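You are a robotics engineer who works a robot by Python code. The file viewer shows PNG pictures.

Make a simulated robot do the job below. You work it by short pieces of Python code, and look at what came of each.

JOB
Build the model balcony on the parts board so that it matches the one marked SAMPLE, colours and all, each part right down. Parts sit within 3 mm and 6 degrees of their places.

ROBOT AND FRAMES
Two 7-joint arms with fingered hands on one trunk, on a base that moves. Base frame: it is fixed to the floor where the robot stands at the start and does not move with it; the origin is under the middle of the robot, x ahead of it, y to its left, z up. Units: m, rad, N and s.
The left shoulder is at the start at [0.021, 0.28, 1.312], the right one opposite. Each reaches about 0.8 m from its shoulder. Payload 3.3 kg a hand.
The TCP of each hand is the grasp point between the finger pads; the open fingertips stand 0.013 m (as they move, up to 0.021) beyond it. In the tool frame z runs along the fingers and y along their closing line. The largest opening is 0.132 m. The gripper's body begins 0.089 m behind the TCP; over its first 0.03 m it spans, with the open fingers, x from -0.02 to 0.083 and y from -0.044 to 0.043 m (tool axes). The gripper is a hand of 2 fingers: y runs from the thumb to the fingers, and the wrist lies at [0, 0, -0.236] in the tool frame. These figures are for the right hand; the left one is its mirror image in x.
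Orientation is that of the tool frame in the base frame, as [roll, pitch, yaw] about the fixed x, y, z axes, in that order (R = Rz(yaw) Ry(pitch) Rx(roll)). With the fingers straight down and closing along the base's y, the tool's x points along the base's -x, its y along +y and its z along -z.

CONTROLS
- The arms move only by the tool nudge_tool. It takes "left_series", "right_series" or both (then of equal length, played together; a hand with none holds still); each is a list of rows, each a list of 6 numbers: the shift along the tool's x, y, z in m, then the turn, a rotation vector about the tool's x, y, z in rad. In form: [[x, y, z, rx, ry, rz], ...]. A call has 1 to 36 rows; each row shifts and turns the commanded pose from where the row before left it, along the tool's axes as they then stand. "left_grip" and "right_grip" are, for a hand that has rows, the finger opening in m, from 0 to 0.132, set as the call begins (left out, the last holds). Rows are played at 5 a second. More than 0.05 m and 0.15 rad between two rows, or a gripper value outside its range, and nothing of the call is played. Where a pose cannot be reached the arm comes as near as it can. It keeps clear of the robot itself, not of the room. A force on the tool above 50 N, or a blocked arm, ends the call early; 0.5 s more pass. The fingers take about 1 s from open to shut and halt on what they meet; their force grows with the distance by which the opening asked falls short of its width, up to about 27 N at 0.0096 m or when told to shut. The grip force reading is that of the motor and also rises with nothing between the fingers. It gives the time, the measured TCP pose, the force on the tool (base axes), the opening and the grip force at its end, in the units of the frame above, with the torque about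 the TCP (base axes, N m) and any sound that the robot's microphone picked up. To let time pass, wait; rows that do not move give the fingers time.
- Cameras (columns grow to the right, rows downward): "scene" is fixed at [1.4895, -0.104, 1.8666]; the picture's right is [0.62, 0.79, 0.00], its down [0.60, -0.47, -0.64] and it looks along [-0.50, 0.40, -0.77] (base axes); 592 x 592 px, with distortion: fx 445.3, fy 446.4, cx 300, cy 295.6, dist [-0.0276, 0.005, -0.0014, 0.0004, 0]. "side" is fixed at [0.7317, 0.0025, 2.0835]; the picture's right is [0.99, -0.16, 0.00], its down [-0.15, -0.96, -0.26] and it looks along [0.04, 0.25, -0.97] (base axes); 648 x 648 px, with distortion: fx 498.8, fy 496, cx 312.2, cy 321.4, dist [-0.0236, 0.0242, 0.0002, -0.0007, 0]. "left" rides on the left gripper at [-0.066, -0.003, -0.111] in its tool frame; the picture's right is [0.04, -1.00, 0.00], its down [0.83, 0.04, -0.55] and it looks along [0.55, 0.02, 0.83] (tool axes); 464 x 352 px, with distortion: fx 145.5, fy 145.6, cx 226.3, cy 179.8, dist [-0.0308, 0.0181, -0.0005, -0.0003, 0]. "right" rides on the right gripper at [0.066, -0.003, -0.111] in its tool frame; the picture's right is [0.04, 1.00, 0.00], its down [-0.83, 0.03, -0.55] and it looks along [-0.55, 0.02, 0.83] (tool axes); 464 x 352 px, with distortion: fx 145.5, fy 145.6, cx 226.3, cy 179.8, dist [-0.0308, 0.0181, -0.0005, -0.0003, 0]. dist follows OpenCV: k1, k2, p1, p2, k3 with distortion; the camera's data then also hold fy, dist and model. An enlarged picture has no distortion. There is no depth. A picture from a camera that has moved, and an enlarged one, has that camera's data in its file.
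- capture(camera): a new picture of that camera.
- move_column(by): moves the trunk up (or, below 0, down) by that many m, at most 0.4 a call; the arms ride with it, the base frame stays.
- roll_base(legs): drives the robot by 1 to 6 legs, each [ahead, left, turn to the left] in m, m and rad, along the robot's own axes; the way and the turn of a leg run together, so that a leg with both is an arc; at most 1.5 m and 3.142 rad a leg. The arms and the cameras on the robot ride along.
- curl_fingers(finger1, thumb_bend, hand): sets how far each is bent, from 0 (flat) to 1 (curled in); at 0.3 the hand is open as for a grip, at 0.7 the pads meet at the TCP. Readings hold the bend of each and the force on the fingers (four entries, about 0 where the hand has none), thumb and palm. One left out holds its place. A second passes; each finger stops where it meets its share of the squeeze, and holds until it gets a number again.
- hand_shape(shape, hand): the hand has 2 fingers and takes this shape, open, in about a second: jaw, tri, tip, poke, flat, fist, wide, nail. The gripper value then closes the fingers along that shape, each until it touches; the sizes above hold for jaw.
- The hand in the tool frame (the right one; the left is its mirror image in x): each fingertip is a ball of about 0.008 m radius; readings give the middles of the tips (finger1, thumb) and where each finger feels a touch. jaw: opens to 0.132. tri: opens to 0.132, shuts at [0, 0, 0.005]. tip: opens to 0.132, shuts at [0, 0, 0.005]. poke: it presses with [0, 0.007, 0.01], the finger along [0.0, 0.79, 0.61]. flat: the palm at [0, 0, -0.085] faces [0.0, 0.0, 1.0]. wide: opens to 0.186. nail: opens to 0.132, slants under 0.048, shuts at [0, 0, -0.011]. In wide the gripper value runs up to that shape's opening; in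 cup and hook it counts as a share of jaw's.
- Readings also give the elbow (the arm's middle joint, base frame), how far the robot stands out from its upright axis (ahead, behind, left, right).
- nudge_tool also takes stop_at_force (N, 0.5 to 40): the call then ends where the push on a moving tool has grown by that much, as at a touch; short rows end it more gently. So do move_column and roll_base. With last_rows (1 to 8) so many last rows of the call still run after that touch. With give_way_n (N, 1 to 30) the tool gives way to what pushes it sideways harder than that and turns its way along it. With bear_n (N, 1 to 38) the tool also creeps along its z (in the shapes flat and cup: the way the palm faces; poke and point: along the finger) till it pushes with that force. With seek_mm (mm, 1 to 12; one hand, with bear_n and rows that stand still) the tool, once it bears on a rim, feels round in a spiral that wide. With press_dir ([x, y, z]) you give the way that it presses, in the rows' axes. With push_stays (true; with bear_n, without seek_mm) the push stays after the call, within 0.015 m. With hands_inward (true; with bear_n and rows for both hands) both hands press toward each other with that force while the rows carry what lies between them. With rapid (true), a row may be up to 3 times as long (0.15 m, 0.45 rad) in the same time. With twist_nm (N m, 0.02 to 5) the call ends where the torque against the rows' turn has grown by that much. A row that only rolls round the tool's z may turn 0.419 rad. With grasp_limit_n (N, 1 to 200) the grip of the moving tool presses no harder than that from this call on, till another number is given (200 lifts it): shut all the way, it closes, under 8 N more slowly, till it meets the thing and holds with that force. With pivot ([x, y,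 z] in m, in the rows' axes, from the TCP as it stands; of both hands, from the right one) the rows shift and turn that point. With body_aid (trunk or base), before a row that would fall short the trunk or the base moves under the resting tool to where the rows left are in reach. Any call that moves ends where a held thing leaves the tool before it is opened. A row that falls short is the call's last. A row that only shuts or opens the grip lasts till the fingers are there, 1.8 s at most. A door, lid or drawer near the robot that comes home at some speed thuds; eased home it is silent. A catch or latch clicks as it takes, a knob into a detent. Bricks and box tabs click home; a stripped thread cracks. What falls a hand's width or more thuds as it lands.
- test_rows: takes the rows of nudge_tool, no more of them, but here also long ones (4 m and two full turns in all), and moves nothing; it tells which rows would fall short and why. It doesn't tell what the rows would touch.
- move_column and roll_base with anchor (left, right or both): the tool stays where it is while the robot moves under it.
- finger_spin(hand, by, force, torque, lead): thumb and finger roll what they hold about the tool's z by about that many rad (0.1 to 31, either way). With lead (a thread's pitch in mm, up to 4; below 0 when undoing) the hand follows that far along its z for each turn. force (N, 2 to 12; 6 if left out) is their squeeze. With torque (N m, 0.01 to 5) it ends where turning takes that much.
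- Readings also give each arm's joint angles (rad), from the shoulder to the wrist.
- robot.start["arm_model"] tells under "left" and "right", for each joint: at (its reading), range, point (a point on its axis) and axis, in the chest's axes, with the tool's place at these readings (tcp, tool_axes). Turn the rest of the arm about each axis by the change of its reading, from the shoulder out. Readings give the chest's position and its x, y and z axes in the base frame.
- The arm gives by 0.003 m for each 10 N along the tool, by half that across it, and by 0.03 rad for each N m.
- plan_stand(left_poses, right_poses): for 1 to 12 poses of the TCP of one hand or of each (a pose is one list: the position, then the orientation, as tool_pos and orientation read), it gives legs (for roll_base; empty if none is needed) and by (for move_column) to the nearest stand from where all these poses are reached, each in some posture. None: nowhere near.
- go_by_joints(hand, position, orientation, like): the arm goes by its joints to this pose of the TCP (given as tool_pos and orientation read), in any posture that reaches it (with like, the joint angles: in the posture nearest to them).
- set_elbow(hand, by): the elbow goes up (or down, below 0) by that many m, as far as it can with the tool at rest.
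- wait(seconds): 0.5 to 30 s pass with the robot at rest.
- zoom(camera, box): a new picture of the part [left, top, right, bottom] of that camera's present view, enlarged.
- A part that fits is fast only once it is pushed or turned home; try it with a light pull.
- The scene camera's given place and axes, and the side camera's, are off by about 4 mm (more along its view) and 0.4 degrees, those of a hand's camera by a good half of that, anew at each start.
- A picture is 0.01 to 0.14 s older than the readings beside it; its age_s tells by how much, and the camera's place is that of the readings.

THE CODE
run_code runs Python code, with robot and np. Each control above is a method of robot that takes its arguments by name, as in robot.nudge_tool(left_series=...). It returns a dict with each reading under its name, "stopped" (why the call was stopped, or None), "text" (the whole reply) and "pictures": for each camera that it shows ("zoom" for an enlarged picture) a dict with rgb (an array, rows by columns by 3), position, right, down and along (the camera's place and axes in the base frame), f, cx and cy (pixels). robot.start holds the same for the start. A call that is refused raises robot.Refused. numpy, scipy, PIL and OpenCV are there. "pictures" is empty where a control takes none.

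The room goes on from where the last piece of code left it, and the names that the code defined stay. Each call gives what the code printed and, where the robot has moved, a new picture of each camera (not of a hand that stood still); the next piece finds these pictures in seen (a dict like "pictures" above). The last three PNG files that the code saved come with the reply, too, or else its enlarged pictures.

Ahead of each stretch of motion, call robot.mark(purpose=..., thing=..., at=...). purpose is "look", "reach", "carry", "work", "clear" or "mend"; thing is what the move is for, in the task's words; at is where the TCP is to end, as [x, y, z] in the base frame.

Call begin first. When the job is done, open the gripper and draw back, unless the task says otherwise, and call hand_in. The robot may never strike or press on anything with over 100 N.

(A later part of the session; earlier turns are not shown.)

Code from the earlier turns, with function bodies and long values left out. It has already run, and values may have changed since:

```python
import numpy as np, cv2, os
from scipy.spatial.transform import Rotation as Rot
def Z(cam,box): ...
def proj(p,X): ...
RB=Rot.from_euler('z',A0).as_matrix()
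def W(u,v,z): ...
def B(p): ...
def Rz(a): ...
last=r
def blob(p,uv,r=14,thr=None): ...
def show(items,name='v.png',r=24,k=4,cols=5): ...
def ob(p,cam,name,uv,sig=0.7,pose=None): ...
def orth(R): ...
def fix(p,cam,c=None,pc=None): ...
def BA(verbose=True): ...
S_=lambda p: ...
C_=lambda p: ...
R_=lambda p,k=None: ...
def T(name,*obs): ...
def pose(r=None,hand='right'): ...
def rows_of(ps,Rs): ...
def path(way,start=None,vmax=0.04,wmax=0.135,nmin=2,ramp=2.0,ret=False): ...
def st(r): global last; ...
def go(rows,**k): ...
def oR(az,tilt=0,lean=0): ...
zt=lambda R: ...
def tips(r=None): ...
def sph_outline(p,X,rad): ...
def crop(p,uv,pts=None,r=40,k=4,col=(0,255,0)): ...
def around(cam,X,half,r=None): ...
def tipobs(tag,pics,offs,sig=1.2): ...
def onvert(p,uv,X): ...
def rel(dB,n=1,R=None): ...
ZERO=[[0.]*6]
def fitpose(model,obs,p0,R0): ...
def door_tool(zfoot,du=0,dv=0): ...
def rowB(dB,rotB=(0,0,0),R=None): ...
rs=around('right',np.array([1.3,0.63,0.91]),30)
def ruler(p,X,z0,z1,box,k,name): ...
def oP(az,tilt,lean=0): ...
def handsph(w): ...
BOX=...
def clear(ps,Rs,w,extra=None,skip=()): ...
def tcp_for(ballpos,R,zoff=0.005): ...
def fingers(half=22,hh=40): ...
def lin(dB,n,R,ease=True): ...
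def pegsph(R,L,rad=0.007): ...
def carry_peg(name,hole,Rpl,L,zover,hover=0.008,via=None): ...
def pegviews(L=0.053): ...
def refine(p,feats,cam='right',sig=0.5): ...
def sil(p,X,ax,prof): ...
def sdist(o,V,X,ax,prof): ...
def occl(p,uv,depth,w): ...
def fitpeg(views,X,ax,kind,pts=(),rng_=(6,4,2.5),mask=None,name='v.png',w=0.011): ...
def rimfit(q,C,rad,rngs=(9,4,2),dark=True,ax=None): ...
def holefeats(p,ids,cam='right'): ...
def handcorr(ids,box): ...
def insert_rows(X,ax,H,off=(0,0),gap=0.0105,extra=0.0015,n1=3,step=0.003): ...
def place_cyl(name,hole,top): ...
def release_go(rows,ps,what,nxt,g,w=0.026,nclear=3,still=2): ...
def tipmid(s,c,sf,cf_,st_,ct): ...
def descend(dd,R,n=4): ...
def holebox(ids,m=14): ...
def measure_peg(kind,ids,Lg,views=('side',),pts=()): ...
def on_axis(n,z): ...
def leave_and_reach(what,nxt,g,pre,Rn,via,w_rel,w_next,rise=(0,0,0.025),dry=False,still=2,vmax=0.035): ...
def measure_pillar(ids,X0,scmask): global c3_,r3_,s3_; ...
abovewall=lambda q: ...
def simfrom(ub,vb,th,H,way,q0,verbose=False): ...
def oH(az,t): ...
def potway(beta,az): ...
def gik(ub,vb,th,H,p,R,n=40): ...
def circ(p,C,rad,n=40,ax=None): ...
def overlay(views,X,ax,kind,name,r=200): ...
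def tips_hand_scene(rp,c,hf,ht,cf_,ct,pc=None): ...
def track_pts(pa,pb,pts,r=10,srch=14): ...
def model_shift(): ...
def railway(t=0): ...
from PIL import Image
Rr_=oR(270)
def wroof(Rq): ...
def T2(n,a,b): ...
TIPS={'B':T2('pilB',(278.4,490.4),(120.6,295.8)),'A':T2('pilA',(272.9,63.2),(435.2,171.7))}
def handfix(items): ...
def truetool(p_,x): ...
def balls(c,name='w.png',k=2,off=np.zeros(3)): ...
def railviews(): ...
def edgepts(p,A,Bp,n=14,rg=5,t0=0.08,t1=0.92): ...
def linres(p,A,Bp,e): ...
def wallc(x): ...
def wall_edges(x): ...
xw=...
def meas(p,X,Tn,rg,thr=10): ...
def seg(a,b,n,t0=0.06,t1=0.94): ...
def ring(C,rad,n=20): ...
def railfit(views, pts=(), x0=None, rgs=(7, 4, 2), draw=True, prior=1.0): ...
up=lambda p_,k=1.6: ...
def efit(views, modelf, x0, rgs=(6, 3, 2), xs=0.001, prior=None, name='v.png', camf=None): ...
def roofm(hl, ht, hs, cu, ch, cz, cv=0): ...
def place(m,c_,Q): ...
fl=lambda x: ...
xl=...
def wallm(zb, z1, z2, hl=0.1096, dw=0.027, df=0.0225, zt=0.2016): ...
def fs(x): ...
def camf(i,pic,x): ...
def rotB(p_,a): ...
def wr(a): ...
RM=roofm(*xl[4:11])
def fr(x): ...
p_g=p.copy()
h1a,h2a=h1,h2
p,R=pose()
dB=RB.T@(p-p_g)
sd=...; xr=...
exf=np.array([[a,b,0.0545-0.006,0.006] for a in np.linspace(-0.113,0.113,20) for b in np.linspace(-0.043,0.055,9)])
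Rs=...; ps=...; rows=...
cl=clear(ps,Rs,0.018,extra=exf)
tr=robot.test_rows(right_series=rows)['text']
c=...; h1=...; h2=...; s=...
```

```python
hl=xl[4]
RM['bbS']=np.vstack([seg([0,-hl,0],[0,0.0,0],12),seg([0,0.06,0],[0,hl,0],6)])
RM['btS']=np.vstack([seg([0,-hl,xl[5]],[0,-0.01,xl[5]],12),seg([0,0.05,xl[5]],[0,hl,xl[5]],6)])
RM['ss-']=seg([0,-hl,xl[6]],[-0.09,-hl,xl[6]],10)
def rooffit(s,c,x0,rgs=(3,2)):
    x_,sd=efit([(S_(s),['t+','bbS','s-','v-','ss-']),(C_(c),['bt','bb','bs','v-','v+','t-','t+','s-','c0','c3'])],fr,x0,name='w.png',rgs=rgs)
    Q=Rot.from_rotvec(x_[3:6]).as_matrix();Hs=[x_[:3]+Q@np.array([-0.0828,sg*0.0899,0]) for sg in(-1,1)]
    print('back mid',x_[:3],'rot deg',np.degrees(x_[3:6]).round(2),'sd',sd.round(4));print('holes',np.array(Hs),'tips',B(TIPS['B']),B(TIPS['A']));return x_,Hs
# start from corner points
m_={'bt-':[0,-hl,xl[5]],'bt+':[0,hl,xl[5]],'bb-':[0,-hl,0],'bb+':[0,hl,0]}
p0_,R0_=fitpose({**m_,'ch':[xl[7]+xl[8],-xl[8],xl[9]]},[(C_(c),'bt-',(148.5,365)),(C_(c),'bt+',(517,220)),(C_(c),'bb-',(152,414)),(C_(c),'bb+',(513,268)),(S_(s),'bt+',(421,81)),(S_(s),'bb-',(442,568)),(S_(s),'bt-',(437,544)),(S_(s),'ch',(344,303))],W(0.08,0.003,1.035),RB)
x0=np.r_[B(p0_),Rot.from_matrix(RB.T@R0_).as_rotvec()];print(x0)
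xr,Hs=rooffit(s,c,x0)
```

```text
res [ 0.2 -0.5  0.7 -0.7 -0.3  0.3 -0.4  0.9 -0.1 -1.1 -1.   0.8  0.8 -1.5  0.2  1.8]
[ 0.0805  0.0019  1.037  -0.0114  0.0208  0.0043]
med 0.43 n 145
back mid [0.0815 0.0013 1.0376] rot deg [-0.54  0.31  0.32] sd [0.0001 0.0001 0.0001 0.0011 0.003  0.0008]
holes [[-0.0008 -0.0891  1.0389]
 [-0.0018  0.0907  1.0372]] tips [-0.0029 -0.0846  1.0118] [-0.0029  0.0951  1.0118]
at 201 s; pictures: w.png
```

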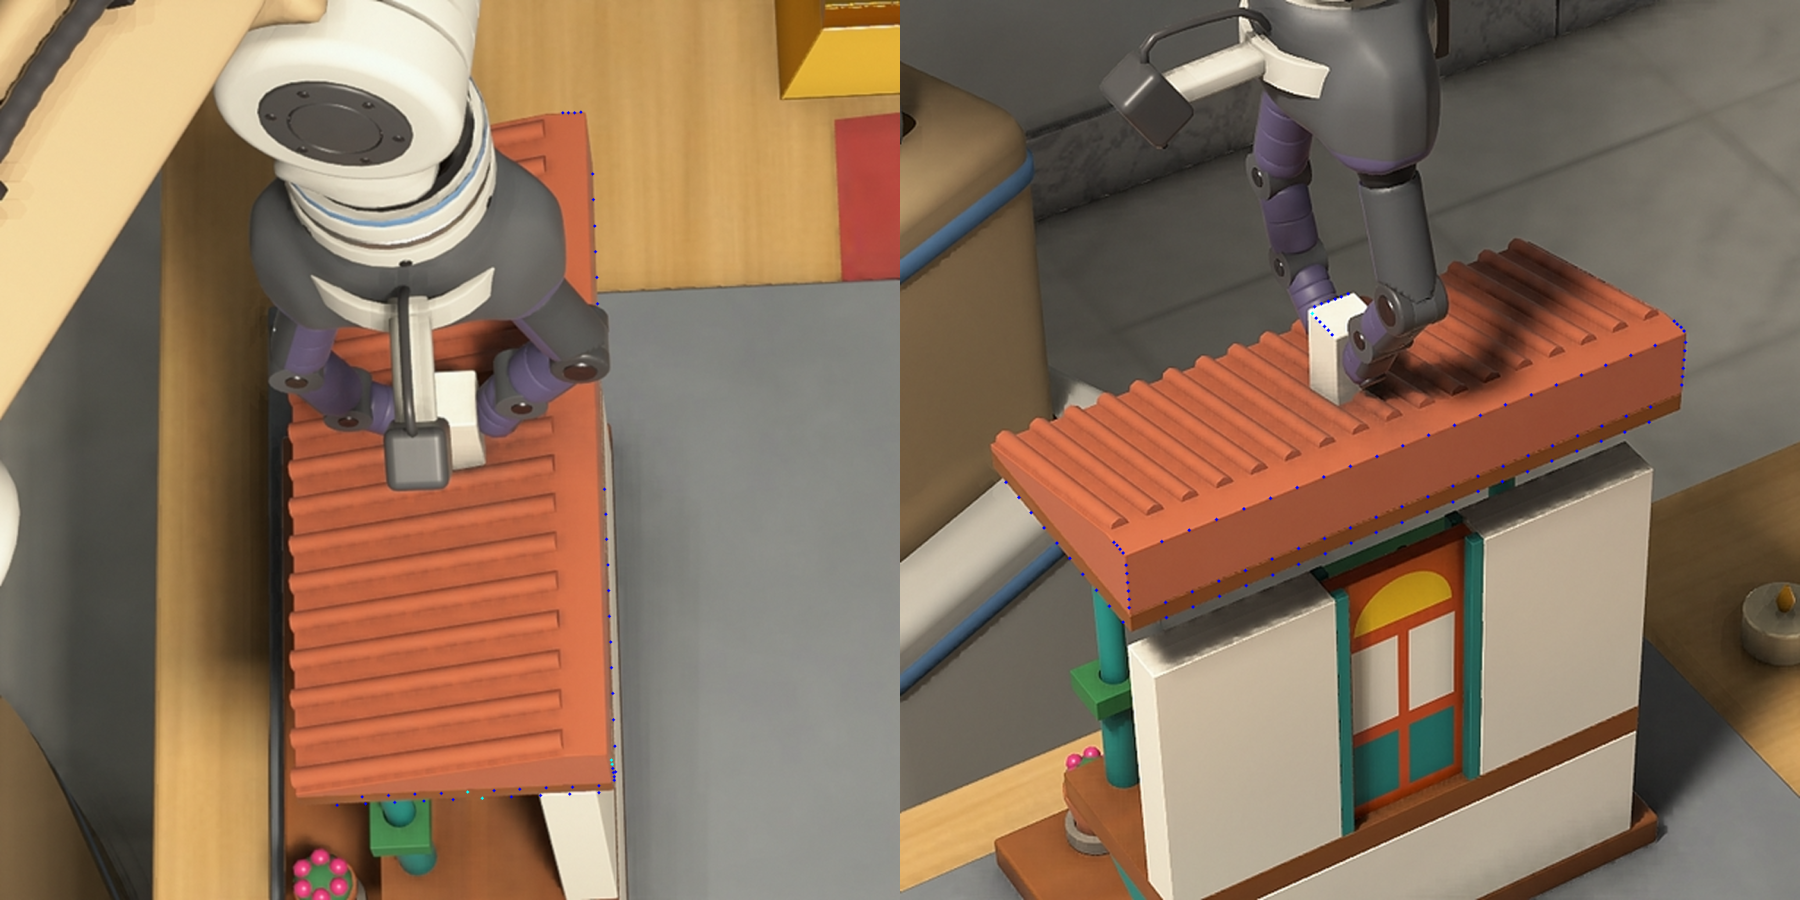

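```python
def cornerviews(xr):
    Q=RB@Rot.from_rotvec(xr[3:6]).as_matrix();c0=W(*xr[:3])
    a=c0+Q@np.array([-0.03,-hl,0.01]);b=c0+Q@np.array([-0.01,hl,0.015])
    return around('side',a,40),around('side',b,40),around('scene',a,36),around('scene',b,36)
V4=cornerviews(xr)
def drawcorners(V4,xr,m=None,name='w.png'):
    m=m or fr(xr);tl=[]
    for pic,k in zip(V4,('side','side','scene','scene')):
        q=fix(pic,k);Q=RB@Rot.from_rotvec(xr[3:6]).as_matrix();c0=W(*xr[:3]);sg=-1 if len(tl)%2==0 else 1
        ce=proj(q,c0+Q@np.array([-0.008,sg*hl,0.014]))[0]
        pts=proj(q,np.vstack([m[k_][:,:3] for k_ in('bt','bb','bs','v-','v+','t-','t+','s-','ss-')]))
        tl.append(crop(pic,ce,pts,r=110,k=2.5,col=(0,255,255)))
    Image.fromarray(np.vstack([np.hstack(tl[:2]),np.hstack(tl[2:])])).save(name)
drawcorners(V4,xr)
```

```text
at 201 s; pictures: w.png
```

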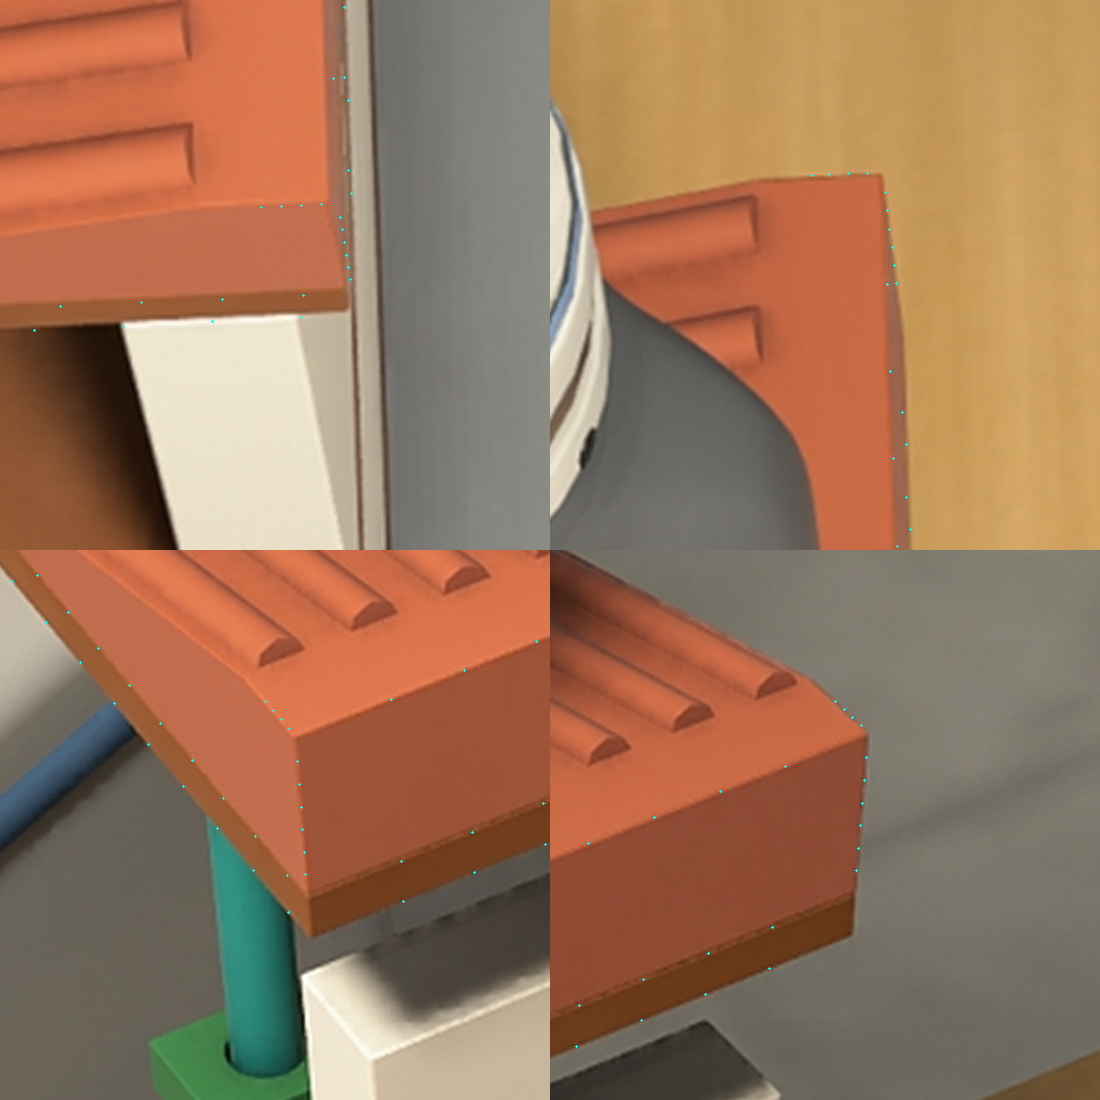

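```python
RM['btA']=seg([0,-hl,xl[5]],[0,-0.05,xl[5]],12);RM['btB']=seg([0,0.055,xl[5]],[0,hl,xl[5]],10);RM['bbB']=seg([0,0.06,0],[0,hl,0],10)
RM['sA']=seg([-0.002,-hl,0],[-0.024,-hl,0],8);RM['t-']=seg([0,-hl,xl[5]],[-0.016,-hl,xl[5]],6,.15,.9);RM['t+']=seg([0,hl,xl[5]],[-0.016,hl,xl[5]],6,.15,.9)
RM['bt']=seg([0,-hl,xl[5]],[0,hl,xl[5]],40,.02,.98);RM['bb']=seg([0,-hl,0],[0,hl,0],40,.02,.98)
def rooffit4(V4,x0,rgs=(3,2,1.5)):
    x_,sd=efit([(S_(V4[0]),['btA','t-','sA','ss-']),(S_(V4[1]),['t+','btB','bbB']),(C_(V4[2]),['bt','bb','v-','t-','s-']),(C_(V4[3]),['bt','bb','v+','t+'])],fr,x0,name=None,rgs=rgs)
    Q=Rot.from_rotvec(x_[3:6]).as_matrix();Hs=[x_[:3]+Q@np.array([-0.0828,sg*0.0899,0]) for sg in(-1,1)]
    print('back mid',x_[:3],'rot deg',np.degrees(x_[3:6]).round(2),'sd',sd.round(4));print('holes',np.array(Hs),'tips',B(TIPS['B']),B(TIPS['A']));drawcorners(V4,x_);return x_,Hs
xr,Hs=rooffit4(V4,(x0+xr)/2,rgs=(4,3,2))
print('hand rot',np.degrees(RB.T@Rot.from_matrix(pose()[1]@Rr_.T).as_rotvec()))
```

```text
med 0.6 n 172
back mid [0.081  0.0016 1.037 ] rot deg [-0.44  0.08  0.12] sd [0.0001 0.0001 0.0001 0.0007 0.0017 0.0004]
holes [[-0.0016 -0.0885  1.0378]
 [-0.002   0.0913  1.0364]] tips [-0.0029 -0.0846  1.0118] [-0.0029  0.0951  1.0118]
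hand rot [ 0.     -0.034   0.0456]
at 201 s; pictures: w.png
```

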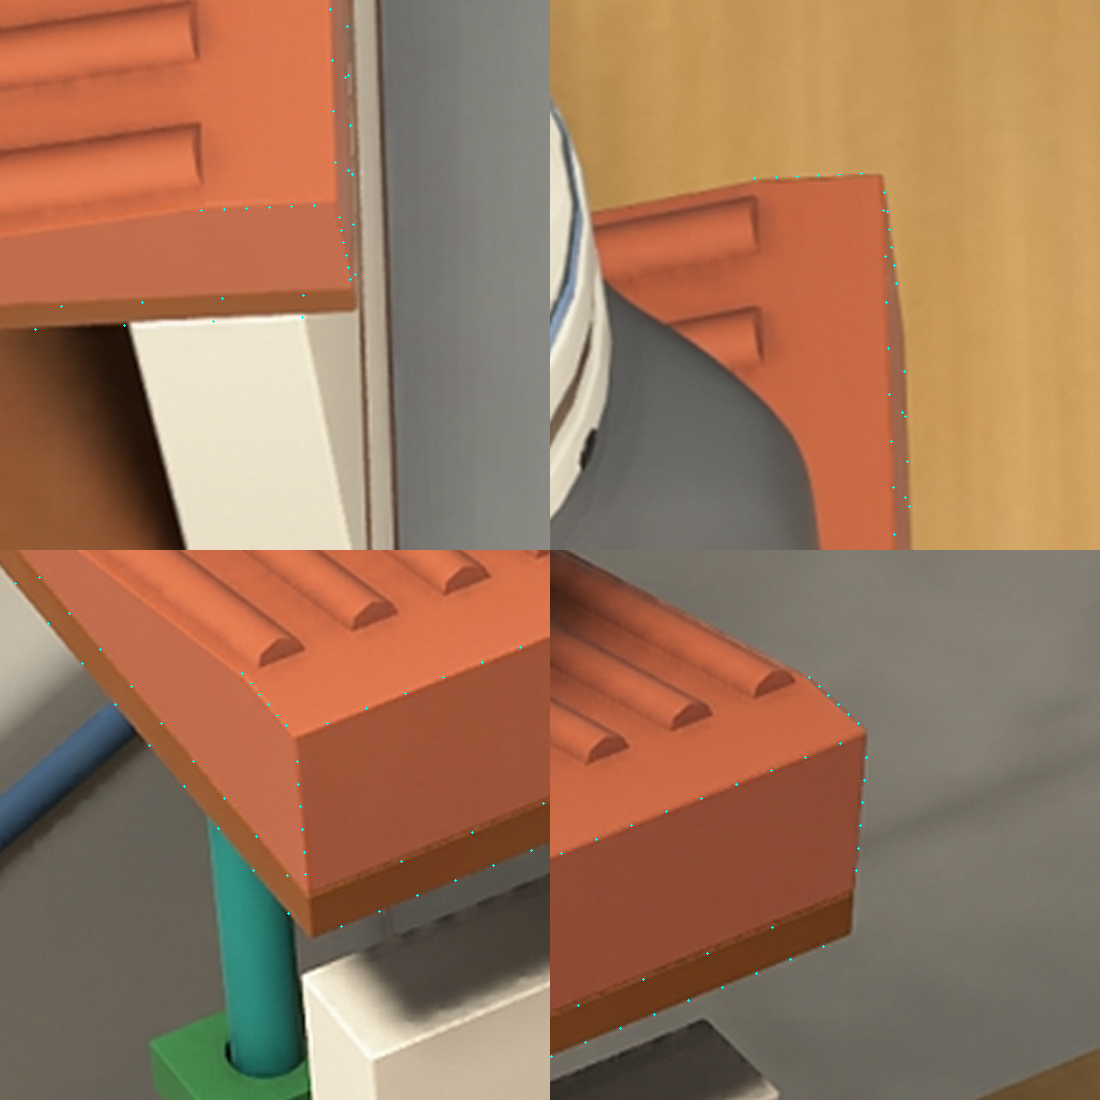

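```python
p,R=pose();rows=descend([-0.0011,0.0031,-0.0215],R,4);rv=R.T@RB@np.radians([0.44,0,-0.08])
for i in(0,1): rows[i][3:]=list(map(float,rv/2))
go(rows+ZERO,stop_at_force=3)
x0=np.r_[xr[:3]+[-0.0011,0.0035,-0.0215],0,0,0.0005];V4=cornerviews(x0)
xr,Hs=rooffit4(V4,x0,rgs=(6,4,3,2))
print('hand rot',np.degrees(RB.T@Rot.from_matrix(pose()[1]@Rr_.T).as_rotvec()))
```

```text
t 202.9 stop None B [0.03   0.0049 1.0686] F [0.0, 0.5, -3.1] Tq [0.03, -0.02, 0.02] w 0.0173 gf 27.0 q [1.96, 0.115, -2.126, 1.18, -1.23, 0.538, -0.112]
["right joints allow a turn about the tool's z of: [3.142, -3.142]"]
med 0.37 n 173
back mid [0.0797 0.0043 1.016 ] rot deg [-0.23  0.   -0.37] sd [0.0001 0.     0.0001 0.0005 0.0015 0.0004]
holes [[-0.0037 -0.085   1.0164]
 [-0.0025  0.0948  1.0157]] tips [-0.0029 -0.0846  1.0118] [-0.0029  0.0951  1.0118]
hand rot [ 0.4009 -0.0354 -0.4129]
at 203 s; pictures: scene, right, side, w.png
```

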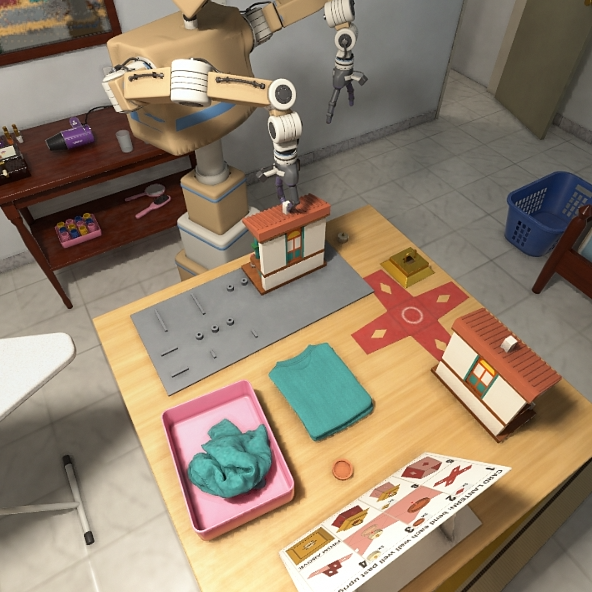

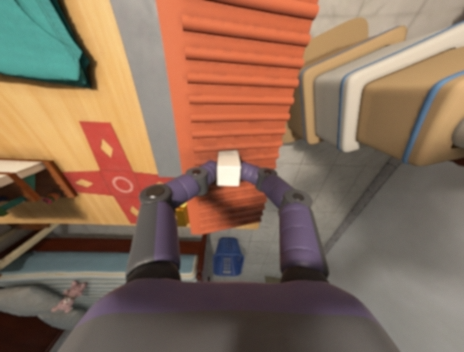

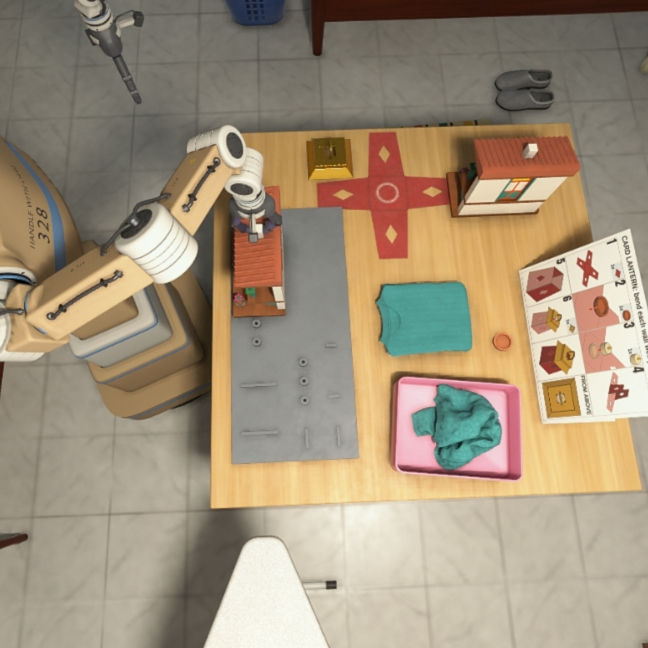

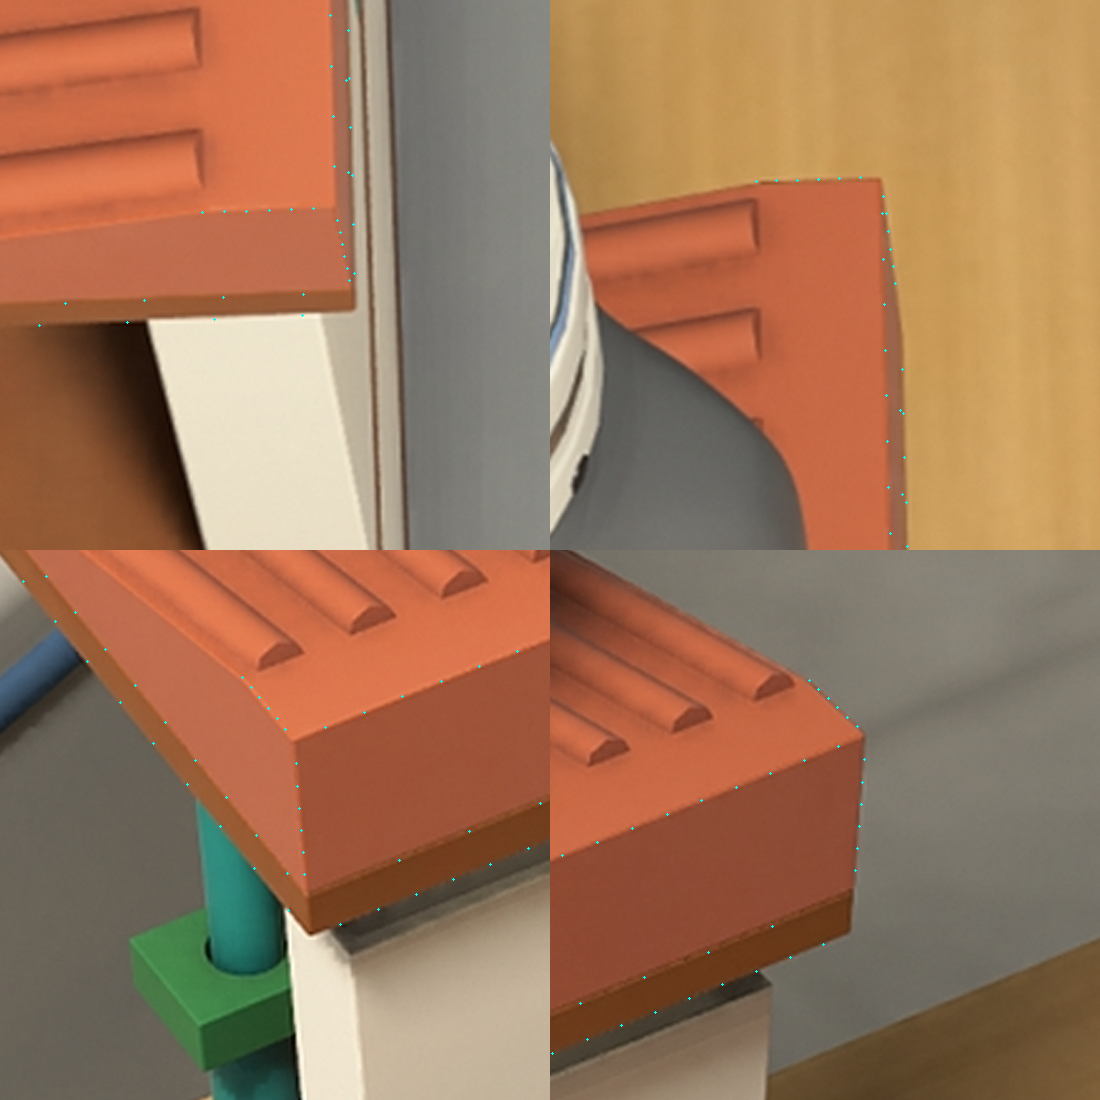

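```python
p,R=pose();rows=lin([0.0002,0.0003,-0.002],2,R,ease=False)+lin([0,0,-0.0125],10,R,ease=False);rv=R.T@RB@np.radians([0.1,0,0.3])
for i in(0,1): rows[i][3:]=list(map(float,rv/2))
go(rows+ZERO,stop_at_force=4)
dz=pose()[0][2]-p[2]
x0=np.r_[xr[:3]+[0.0002,0.0005,dz],0,0,-0.002];V4=cornerviews(x0)
xr,Hs=rooffit4(V4,x0,rgs=(6,4,3,2))
print('hand rot',np.degrees(RB.T@Rot.from_matrix(pose()[1]@Rr_.T).as_rotvec()))
```

```text
t 205.7 stop stopped in row 12 (right hand): the force on the tool changed by as much as was asked; the commanded pose now lies on the row's line, as far along as the tool got B [0.0314 0.0043 1.0582] F [0.1, 0.3, -2.3] Tq [0.02, 0.01, 0.02] w 0.0174 gf 27.0 q [1.936, 0.115, -2.131, 1.176, -1.216, 0.522, -0.117]
["right joints allow a turn about the tool's z of: [3.142, -3.142]", "stopped in row 12 (right hand): the force on the tool changed by as much as was asked; the commanded pose now lies on the row's line, as far along as the tool got"]
med 0.41 n 173
back mid [0.0799 0.0049 1.0049] rot deg [-0.1   0.16  0.19] sd [0.0001 0.     0.0001 0.0006 0.0015 0.0004]
holes [[-0.0026 -0.0852  1.0053]
 [-0.0032  0.0946  1.005 ]] tips [-0.0029 -0.0846  1.0118] [-0.0029  0.0951  1.0118]
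hand rot [ 0.2865 -0.034  -0.0118]
at 206 s; pictures: scene, right, side, w.png
```

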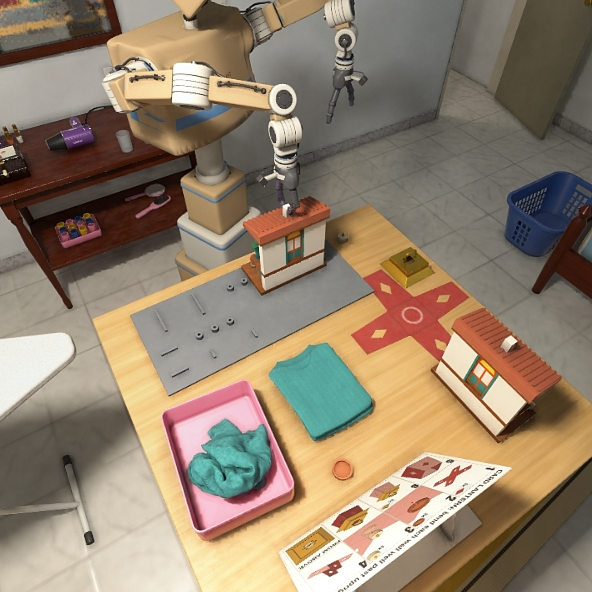

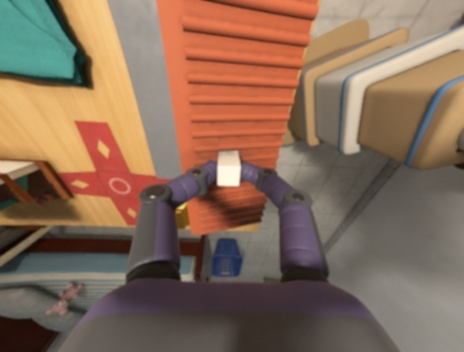

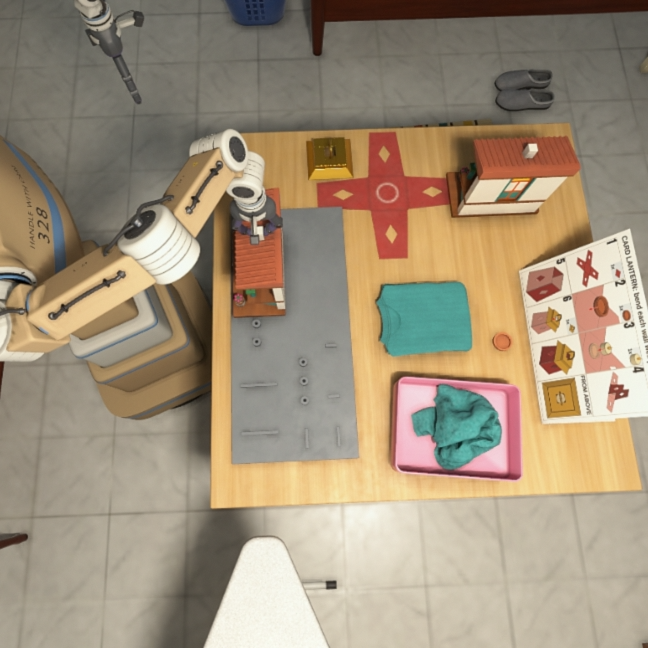

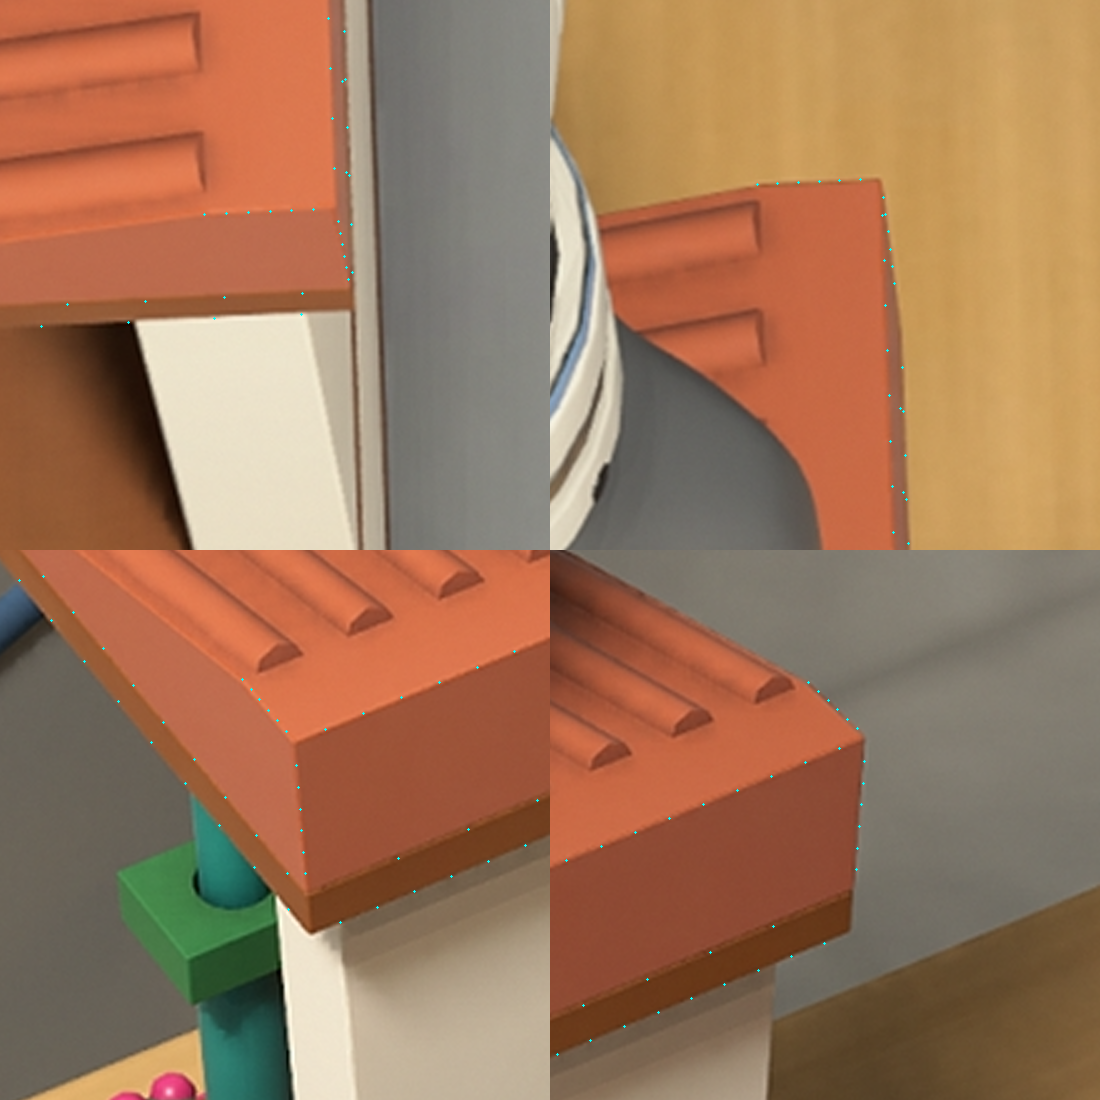

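```python
p,R=pose()
BOX['roof']=([-0.028,-0.113,1.004],[0.08,0.123,1.041]);BOX['chim']=([0.022,-0.005,1.02],[0.042,0.015,1.064])
pe=W(-0.13,-0.16,1.10);Re=oR(255)
p1=p+np.array([0,0,0.035])
rows1=lin([0,0,0.035],4,R)
rows2,ps,Rs=path([(W(-0.015,-0.04,1.125),Rr_),(pe,Re)],start=(p1,R),vmax=0.025,ramp=2,ret=True)
print(clear([p,p1],[R,R],0.045),clear(ps,Rs,0.132),clear(ps[3:],Rs[3:],0.132),robot.test_rows(right_series=rows1+rows2)['text'])
robot.mark(purpose='clear',thing='roof',at=list(map(float,pe)))
go(ZERO*3+rows1,right_grip=0.045)
V4=cornerviews(xr);xr2,Hs=rooffit4(V4,xr,rgs=(4,3,2))
```

```text
{'roof': np.float64(3.7), 'chim': np.float64(11.4)} {} {} every row is in reach
right fingertips at the last pose, as now bent (base frame): [[0.492, 0.352, 1.095], [0.52, 0.341, 1.096]]
t 208.3 stop None B [0.0311 0.0051 1.0922] F [-0.7, -0.2, 0.5] Tq [0.01, -0.02, -0.03] w 0.0462 gf 0.0 q [2.007, 0.105, -2.124, 1.161, -1.269, 0.586, -0.147]
["right joints allow a turn about the tool's z of: [3.142, -3.142]"]
med 0.44 n 168
back mid [0.0795 0.0052 1.0048] rot deg [-0.01  0.21  0.06] sd [0.0001 0.0001 0.0001 0.0006 0.0017 0.0005]
holes [[-0.0032 -0.0848  1.0051]
 [-0.0034  0.095   1.0051]] tips [-0.0029 -0.0846  1.0118] [-0.0029  0.0951  1.0118]
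at 208 s; pictures: scene, right, side, w.png
```

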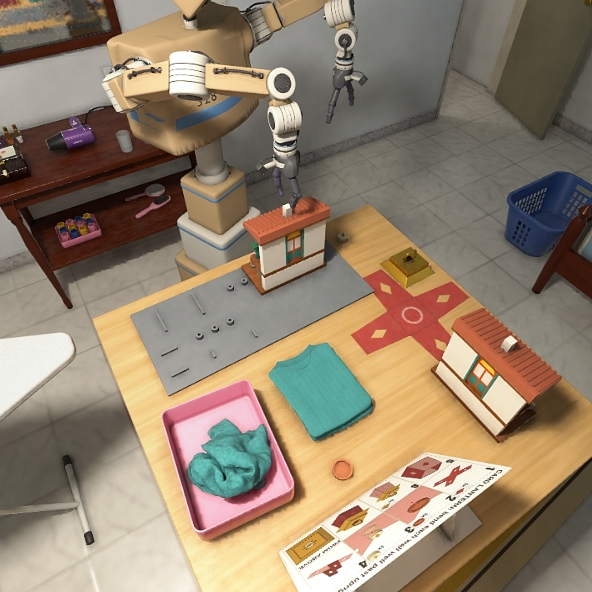

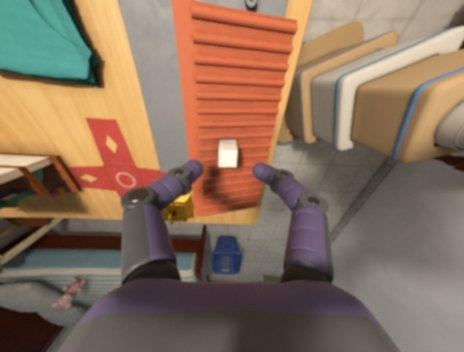

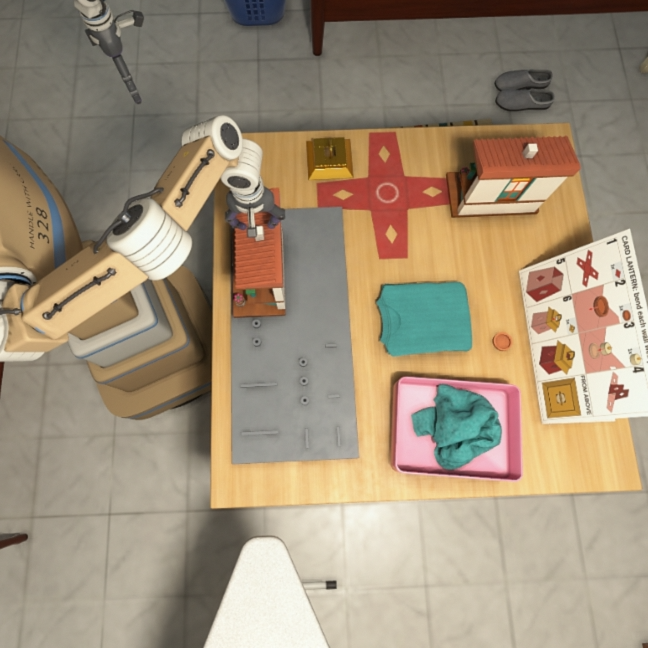

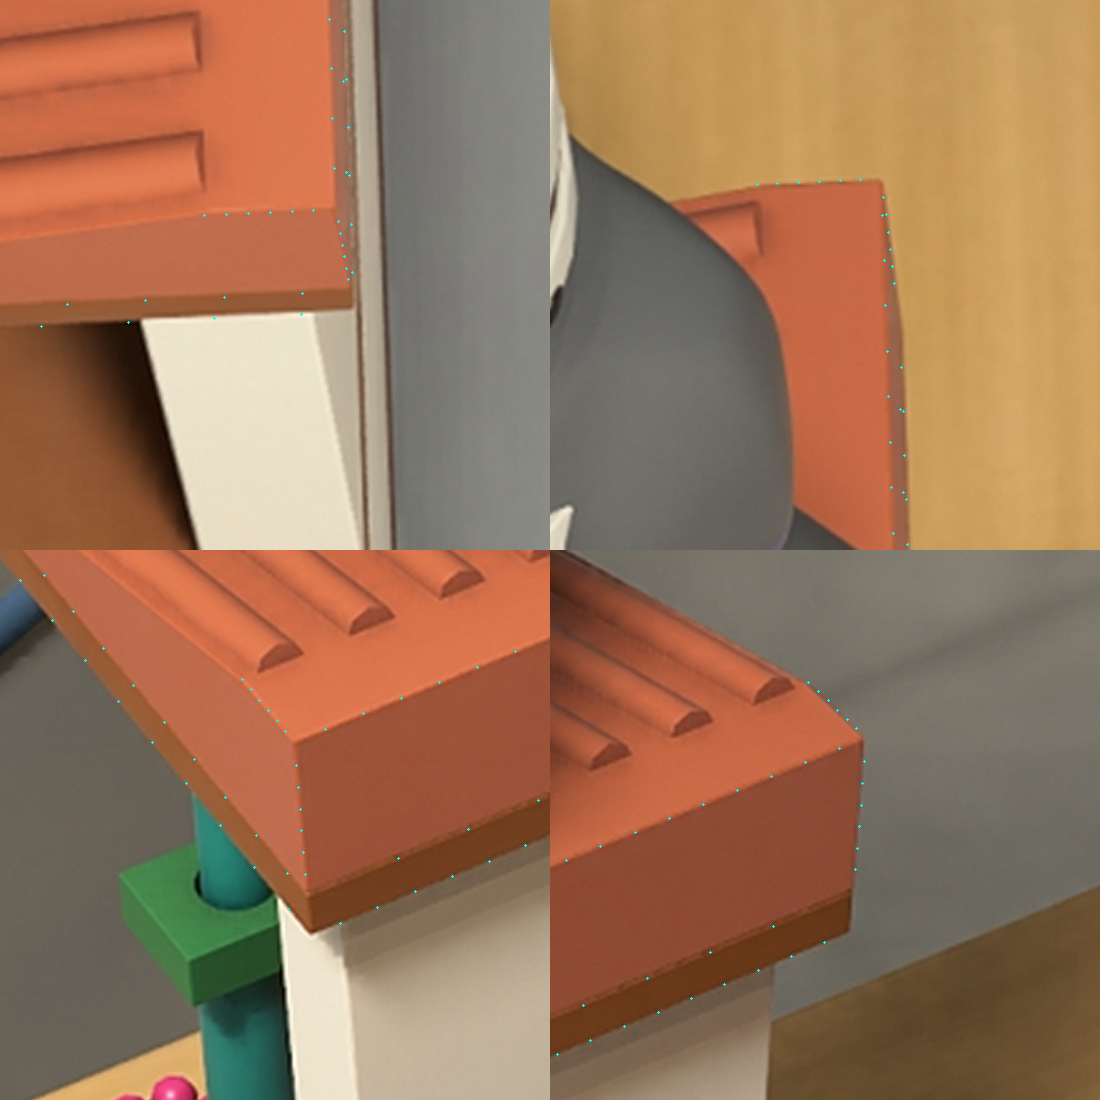

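```python
pe=W(-0.15,-0.17,1.05);Re=oR(250)
rows2,ps,Rs=path([(W(-0.015,-0.04,1.125),Rr_),(W(-0.10,-0.12,1.10),oR(258)),(pe,Re)],vmax=0.025,ramp=2,ret=True)
cl=clear(ps[1:],Rs[1:],0.132);tr=robot.test_rows(right_series=rows2)['text'];print(len(rows2),cl,tr)
robot.mark(purpose='clear',thing='roof',at=list(map(float,pe)))
if tr.startswith('every row') and min(cl.values(),default=30)>15:
    go(rows2+ZERO,right_grip=0.132)
    f1=around('right',W(0.01,0.0,0.93),70);f2=around('scene',W(0.02,0.0,0.94),62);f3=around('side',W(0.02,0.0,0.94),75)
```

```text
13 {} right hand would fall short: row 13 (row 13: joint 3, 4 at its end (1 is at the shoulder); short by 0.009 m and 0.017 rad; the last pose is in reach with the trunk moved by 0.05 m; with body_aid the robot looks for a place from which the rows are in reach)
right fingertips at the last pose, as now bent (base frame): [[0.458, 0.351, 1.045], [0.513, 0.324, 1.046]]
at 208 s; pictures: scene, side
```

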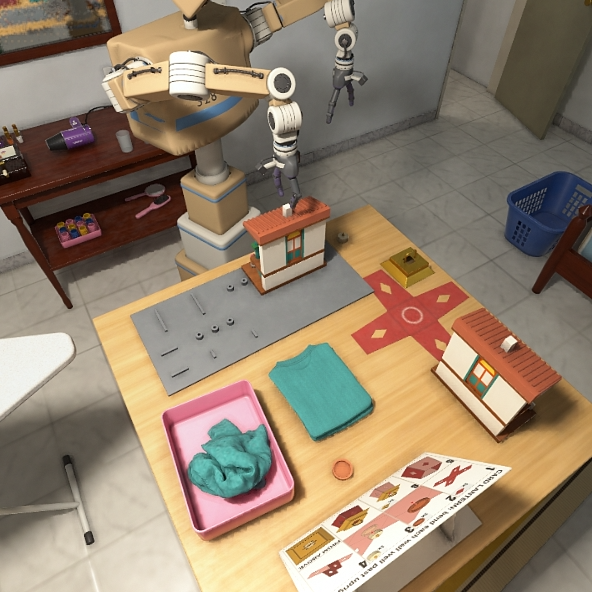

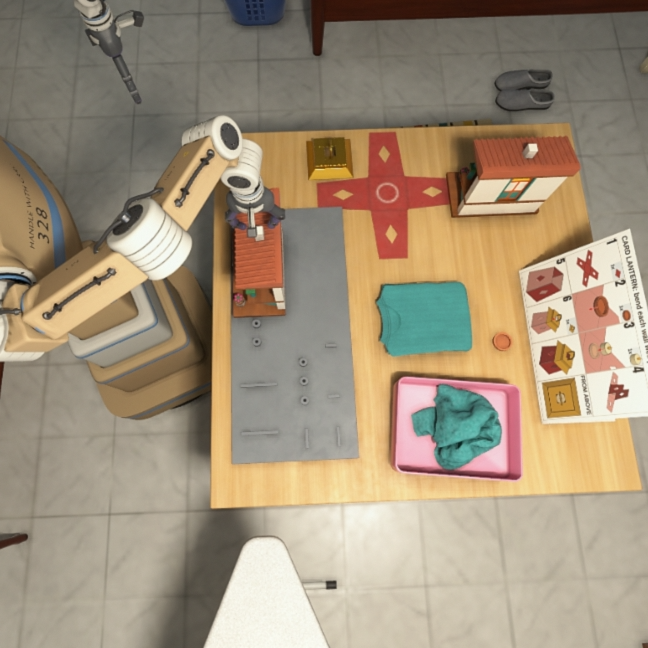

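```python
pe=W(-0.155,-0.06,1.07);Re=oR(245)
rows2,ps,Rs=path([(W(-0.02,-0.015,1.118),oR(266)),(W(-0.10,-0.04,1.10),oR(255)),(pe,Re)],vmax=0.025,ramp=2,ret=True)
cl=clear(ps[1:],Rs[1:],0.132);tr=robot.test_rows(right_series=rows2)['text'];print(len(rows2),cl,tr)
robot.mark(purpose='clear',thing='roof',at=list(map(float,pe)))
if tr.startswith('every row') and min(cl.values(),default=30)>15:
    go(rows2+ZERO,right_grip=0.132)
    f1=around('right',W(0.01,0.0,0.93),70);f2=around('scene',W(0.02,0.0,0.94),62);f3=around('side',W(0.02,0.0,0.94),75)
```

```text
11 {} every row is in reach
right fingertips at the last pose, as now bent (base frame): [[0.466, 0.463, 1.066], [0.518, 0.431, 1.067]]
t 211.5 stop None B [-0.1545 -0.0598  1.0706] F [0.3, -0.2, 0.4] Tq [0.0, 0.0, 0.01] w 0.1321 gf 0.0 q [2.068, 0.363, -1.852, 2.265, -1.197, 0.288, 1.152]
["right joints allow a turn about the tool's z of: [1.745, -4.189]"]
at 212 s; pictures: scene, right, side, 553_zoom.png, 554_zoom.png, 555_zoom.png
```

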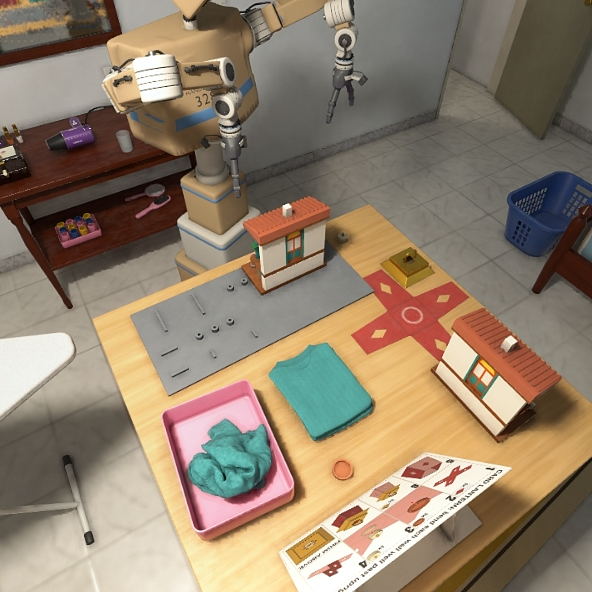

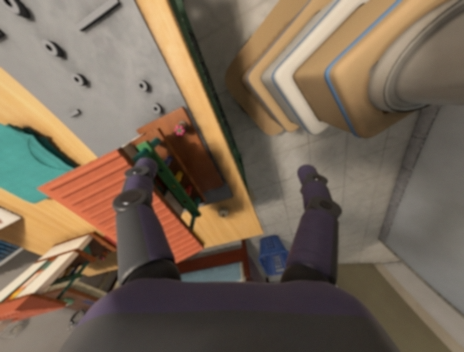

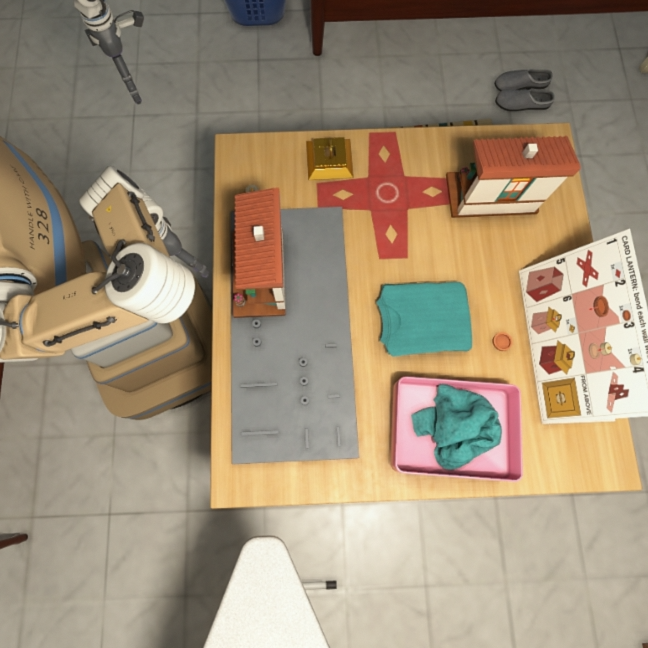

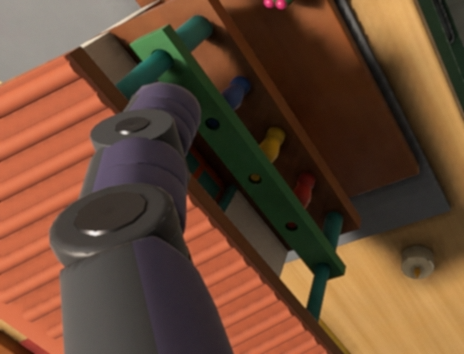

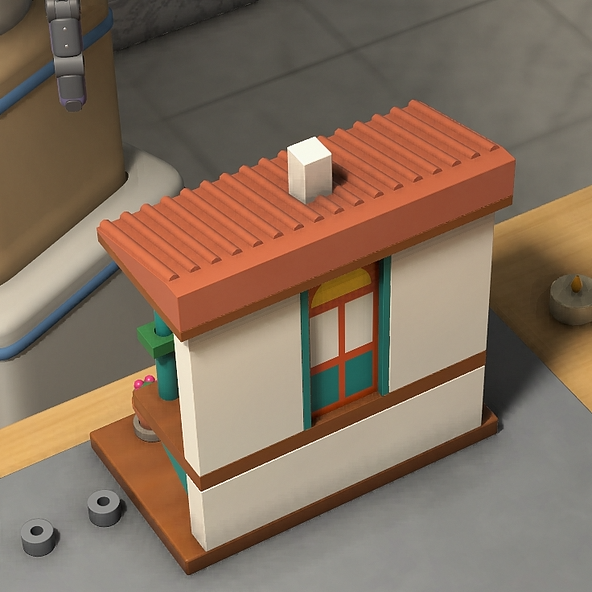

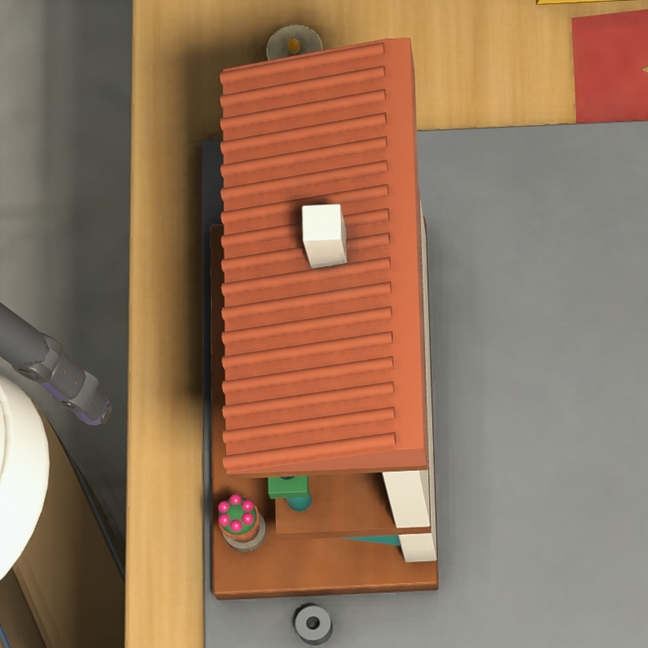

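```python
g1=Z('right',[20,225,130,308.5]);g2=Z('right',[115,100,235,191])
br=lambda p_:(np.clip((np.array(p_['rgb'])/255.)**0.6,0,1)*255).astype(np.uint8)
a=[cv2.resize(br(q),(696,528),interpolation=cv2.INTER_CUBIC) for q in (g1,g2,rs)]
Image.fromarray(np.hstack(a)).save('v.png')
V4=cornerviews(xr2);xr3,Hs=rooffit4(V4,xr2,rgs=(3,2))
print('roof past wall back',xr3[0]-xw[1],'along',xr3[1]-(xw[2]+xw[3])/2,'over wall top',xr3[2]-xw[4])
```

```text
med 0.41 n 173
back mid [0.0796 0.0052 1.0048] rot deg [0.   0.13 0.06] sd [0.0001 0.0001 0.0001 0.0006 0.0015 0.0004]
holes [[-0.0031 -0.0848  1.005 ]
 [-0.0033  0.095   1.005 ]] tips [-0.0029 -0.0846  1.0118] [-0.0029  0.0951  1.0118]
roof past wall back 0.006095708962776655 along 0.000549434705286983 over wall top 0.0006749242109249654
at 212 s; pictures: w.png
```

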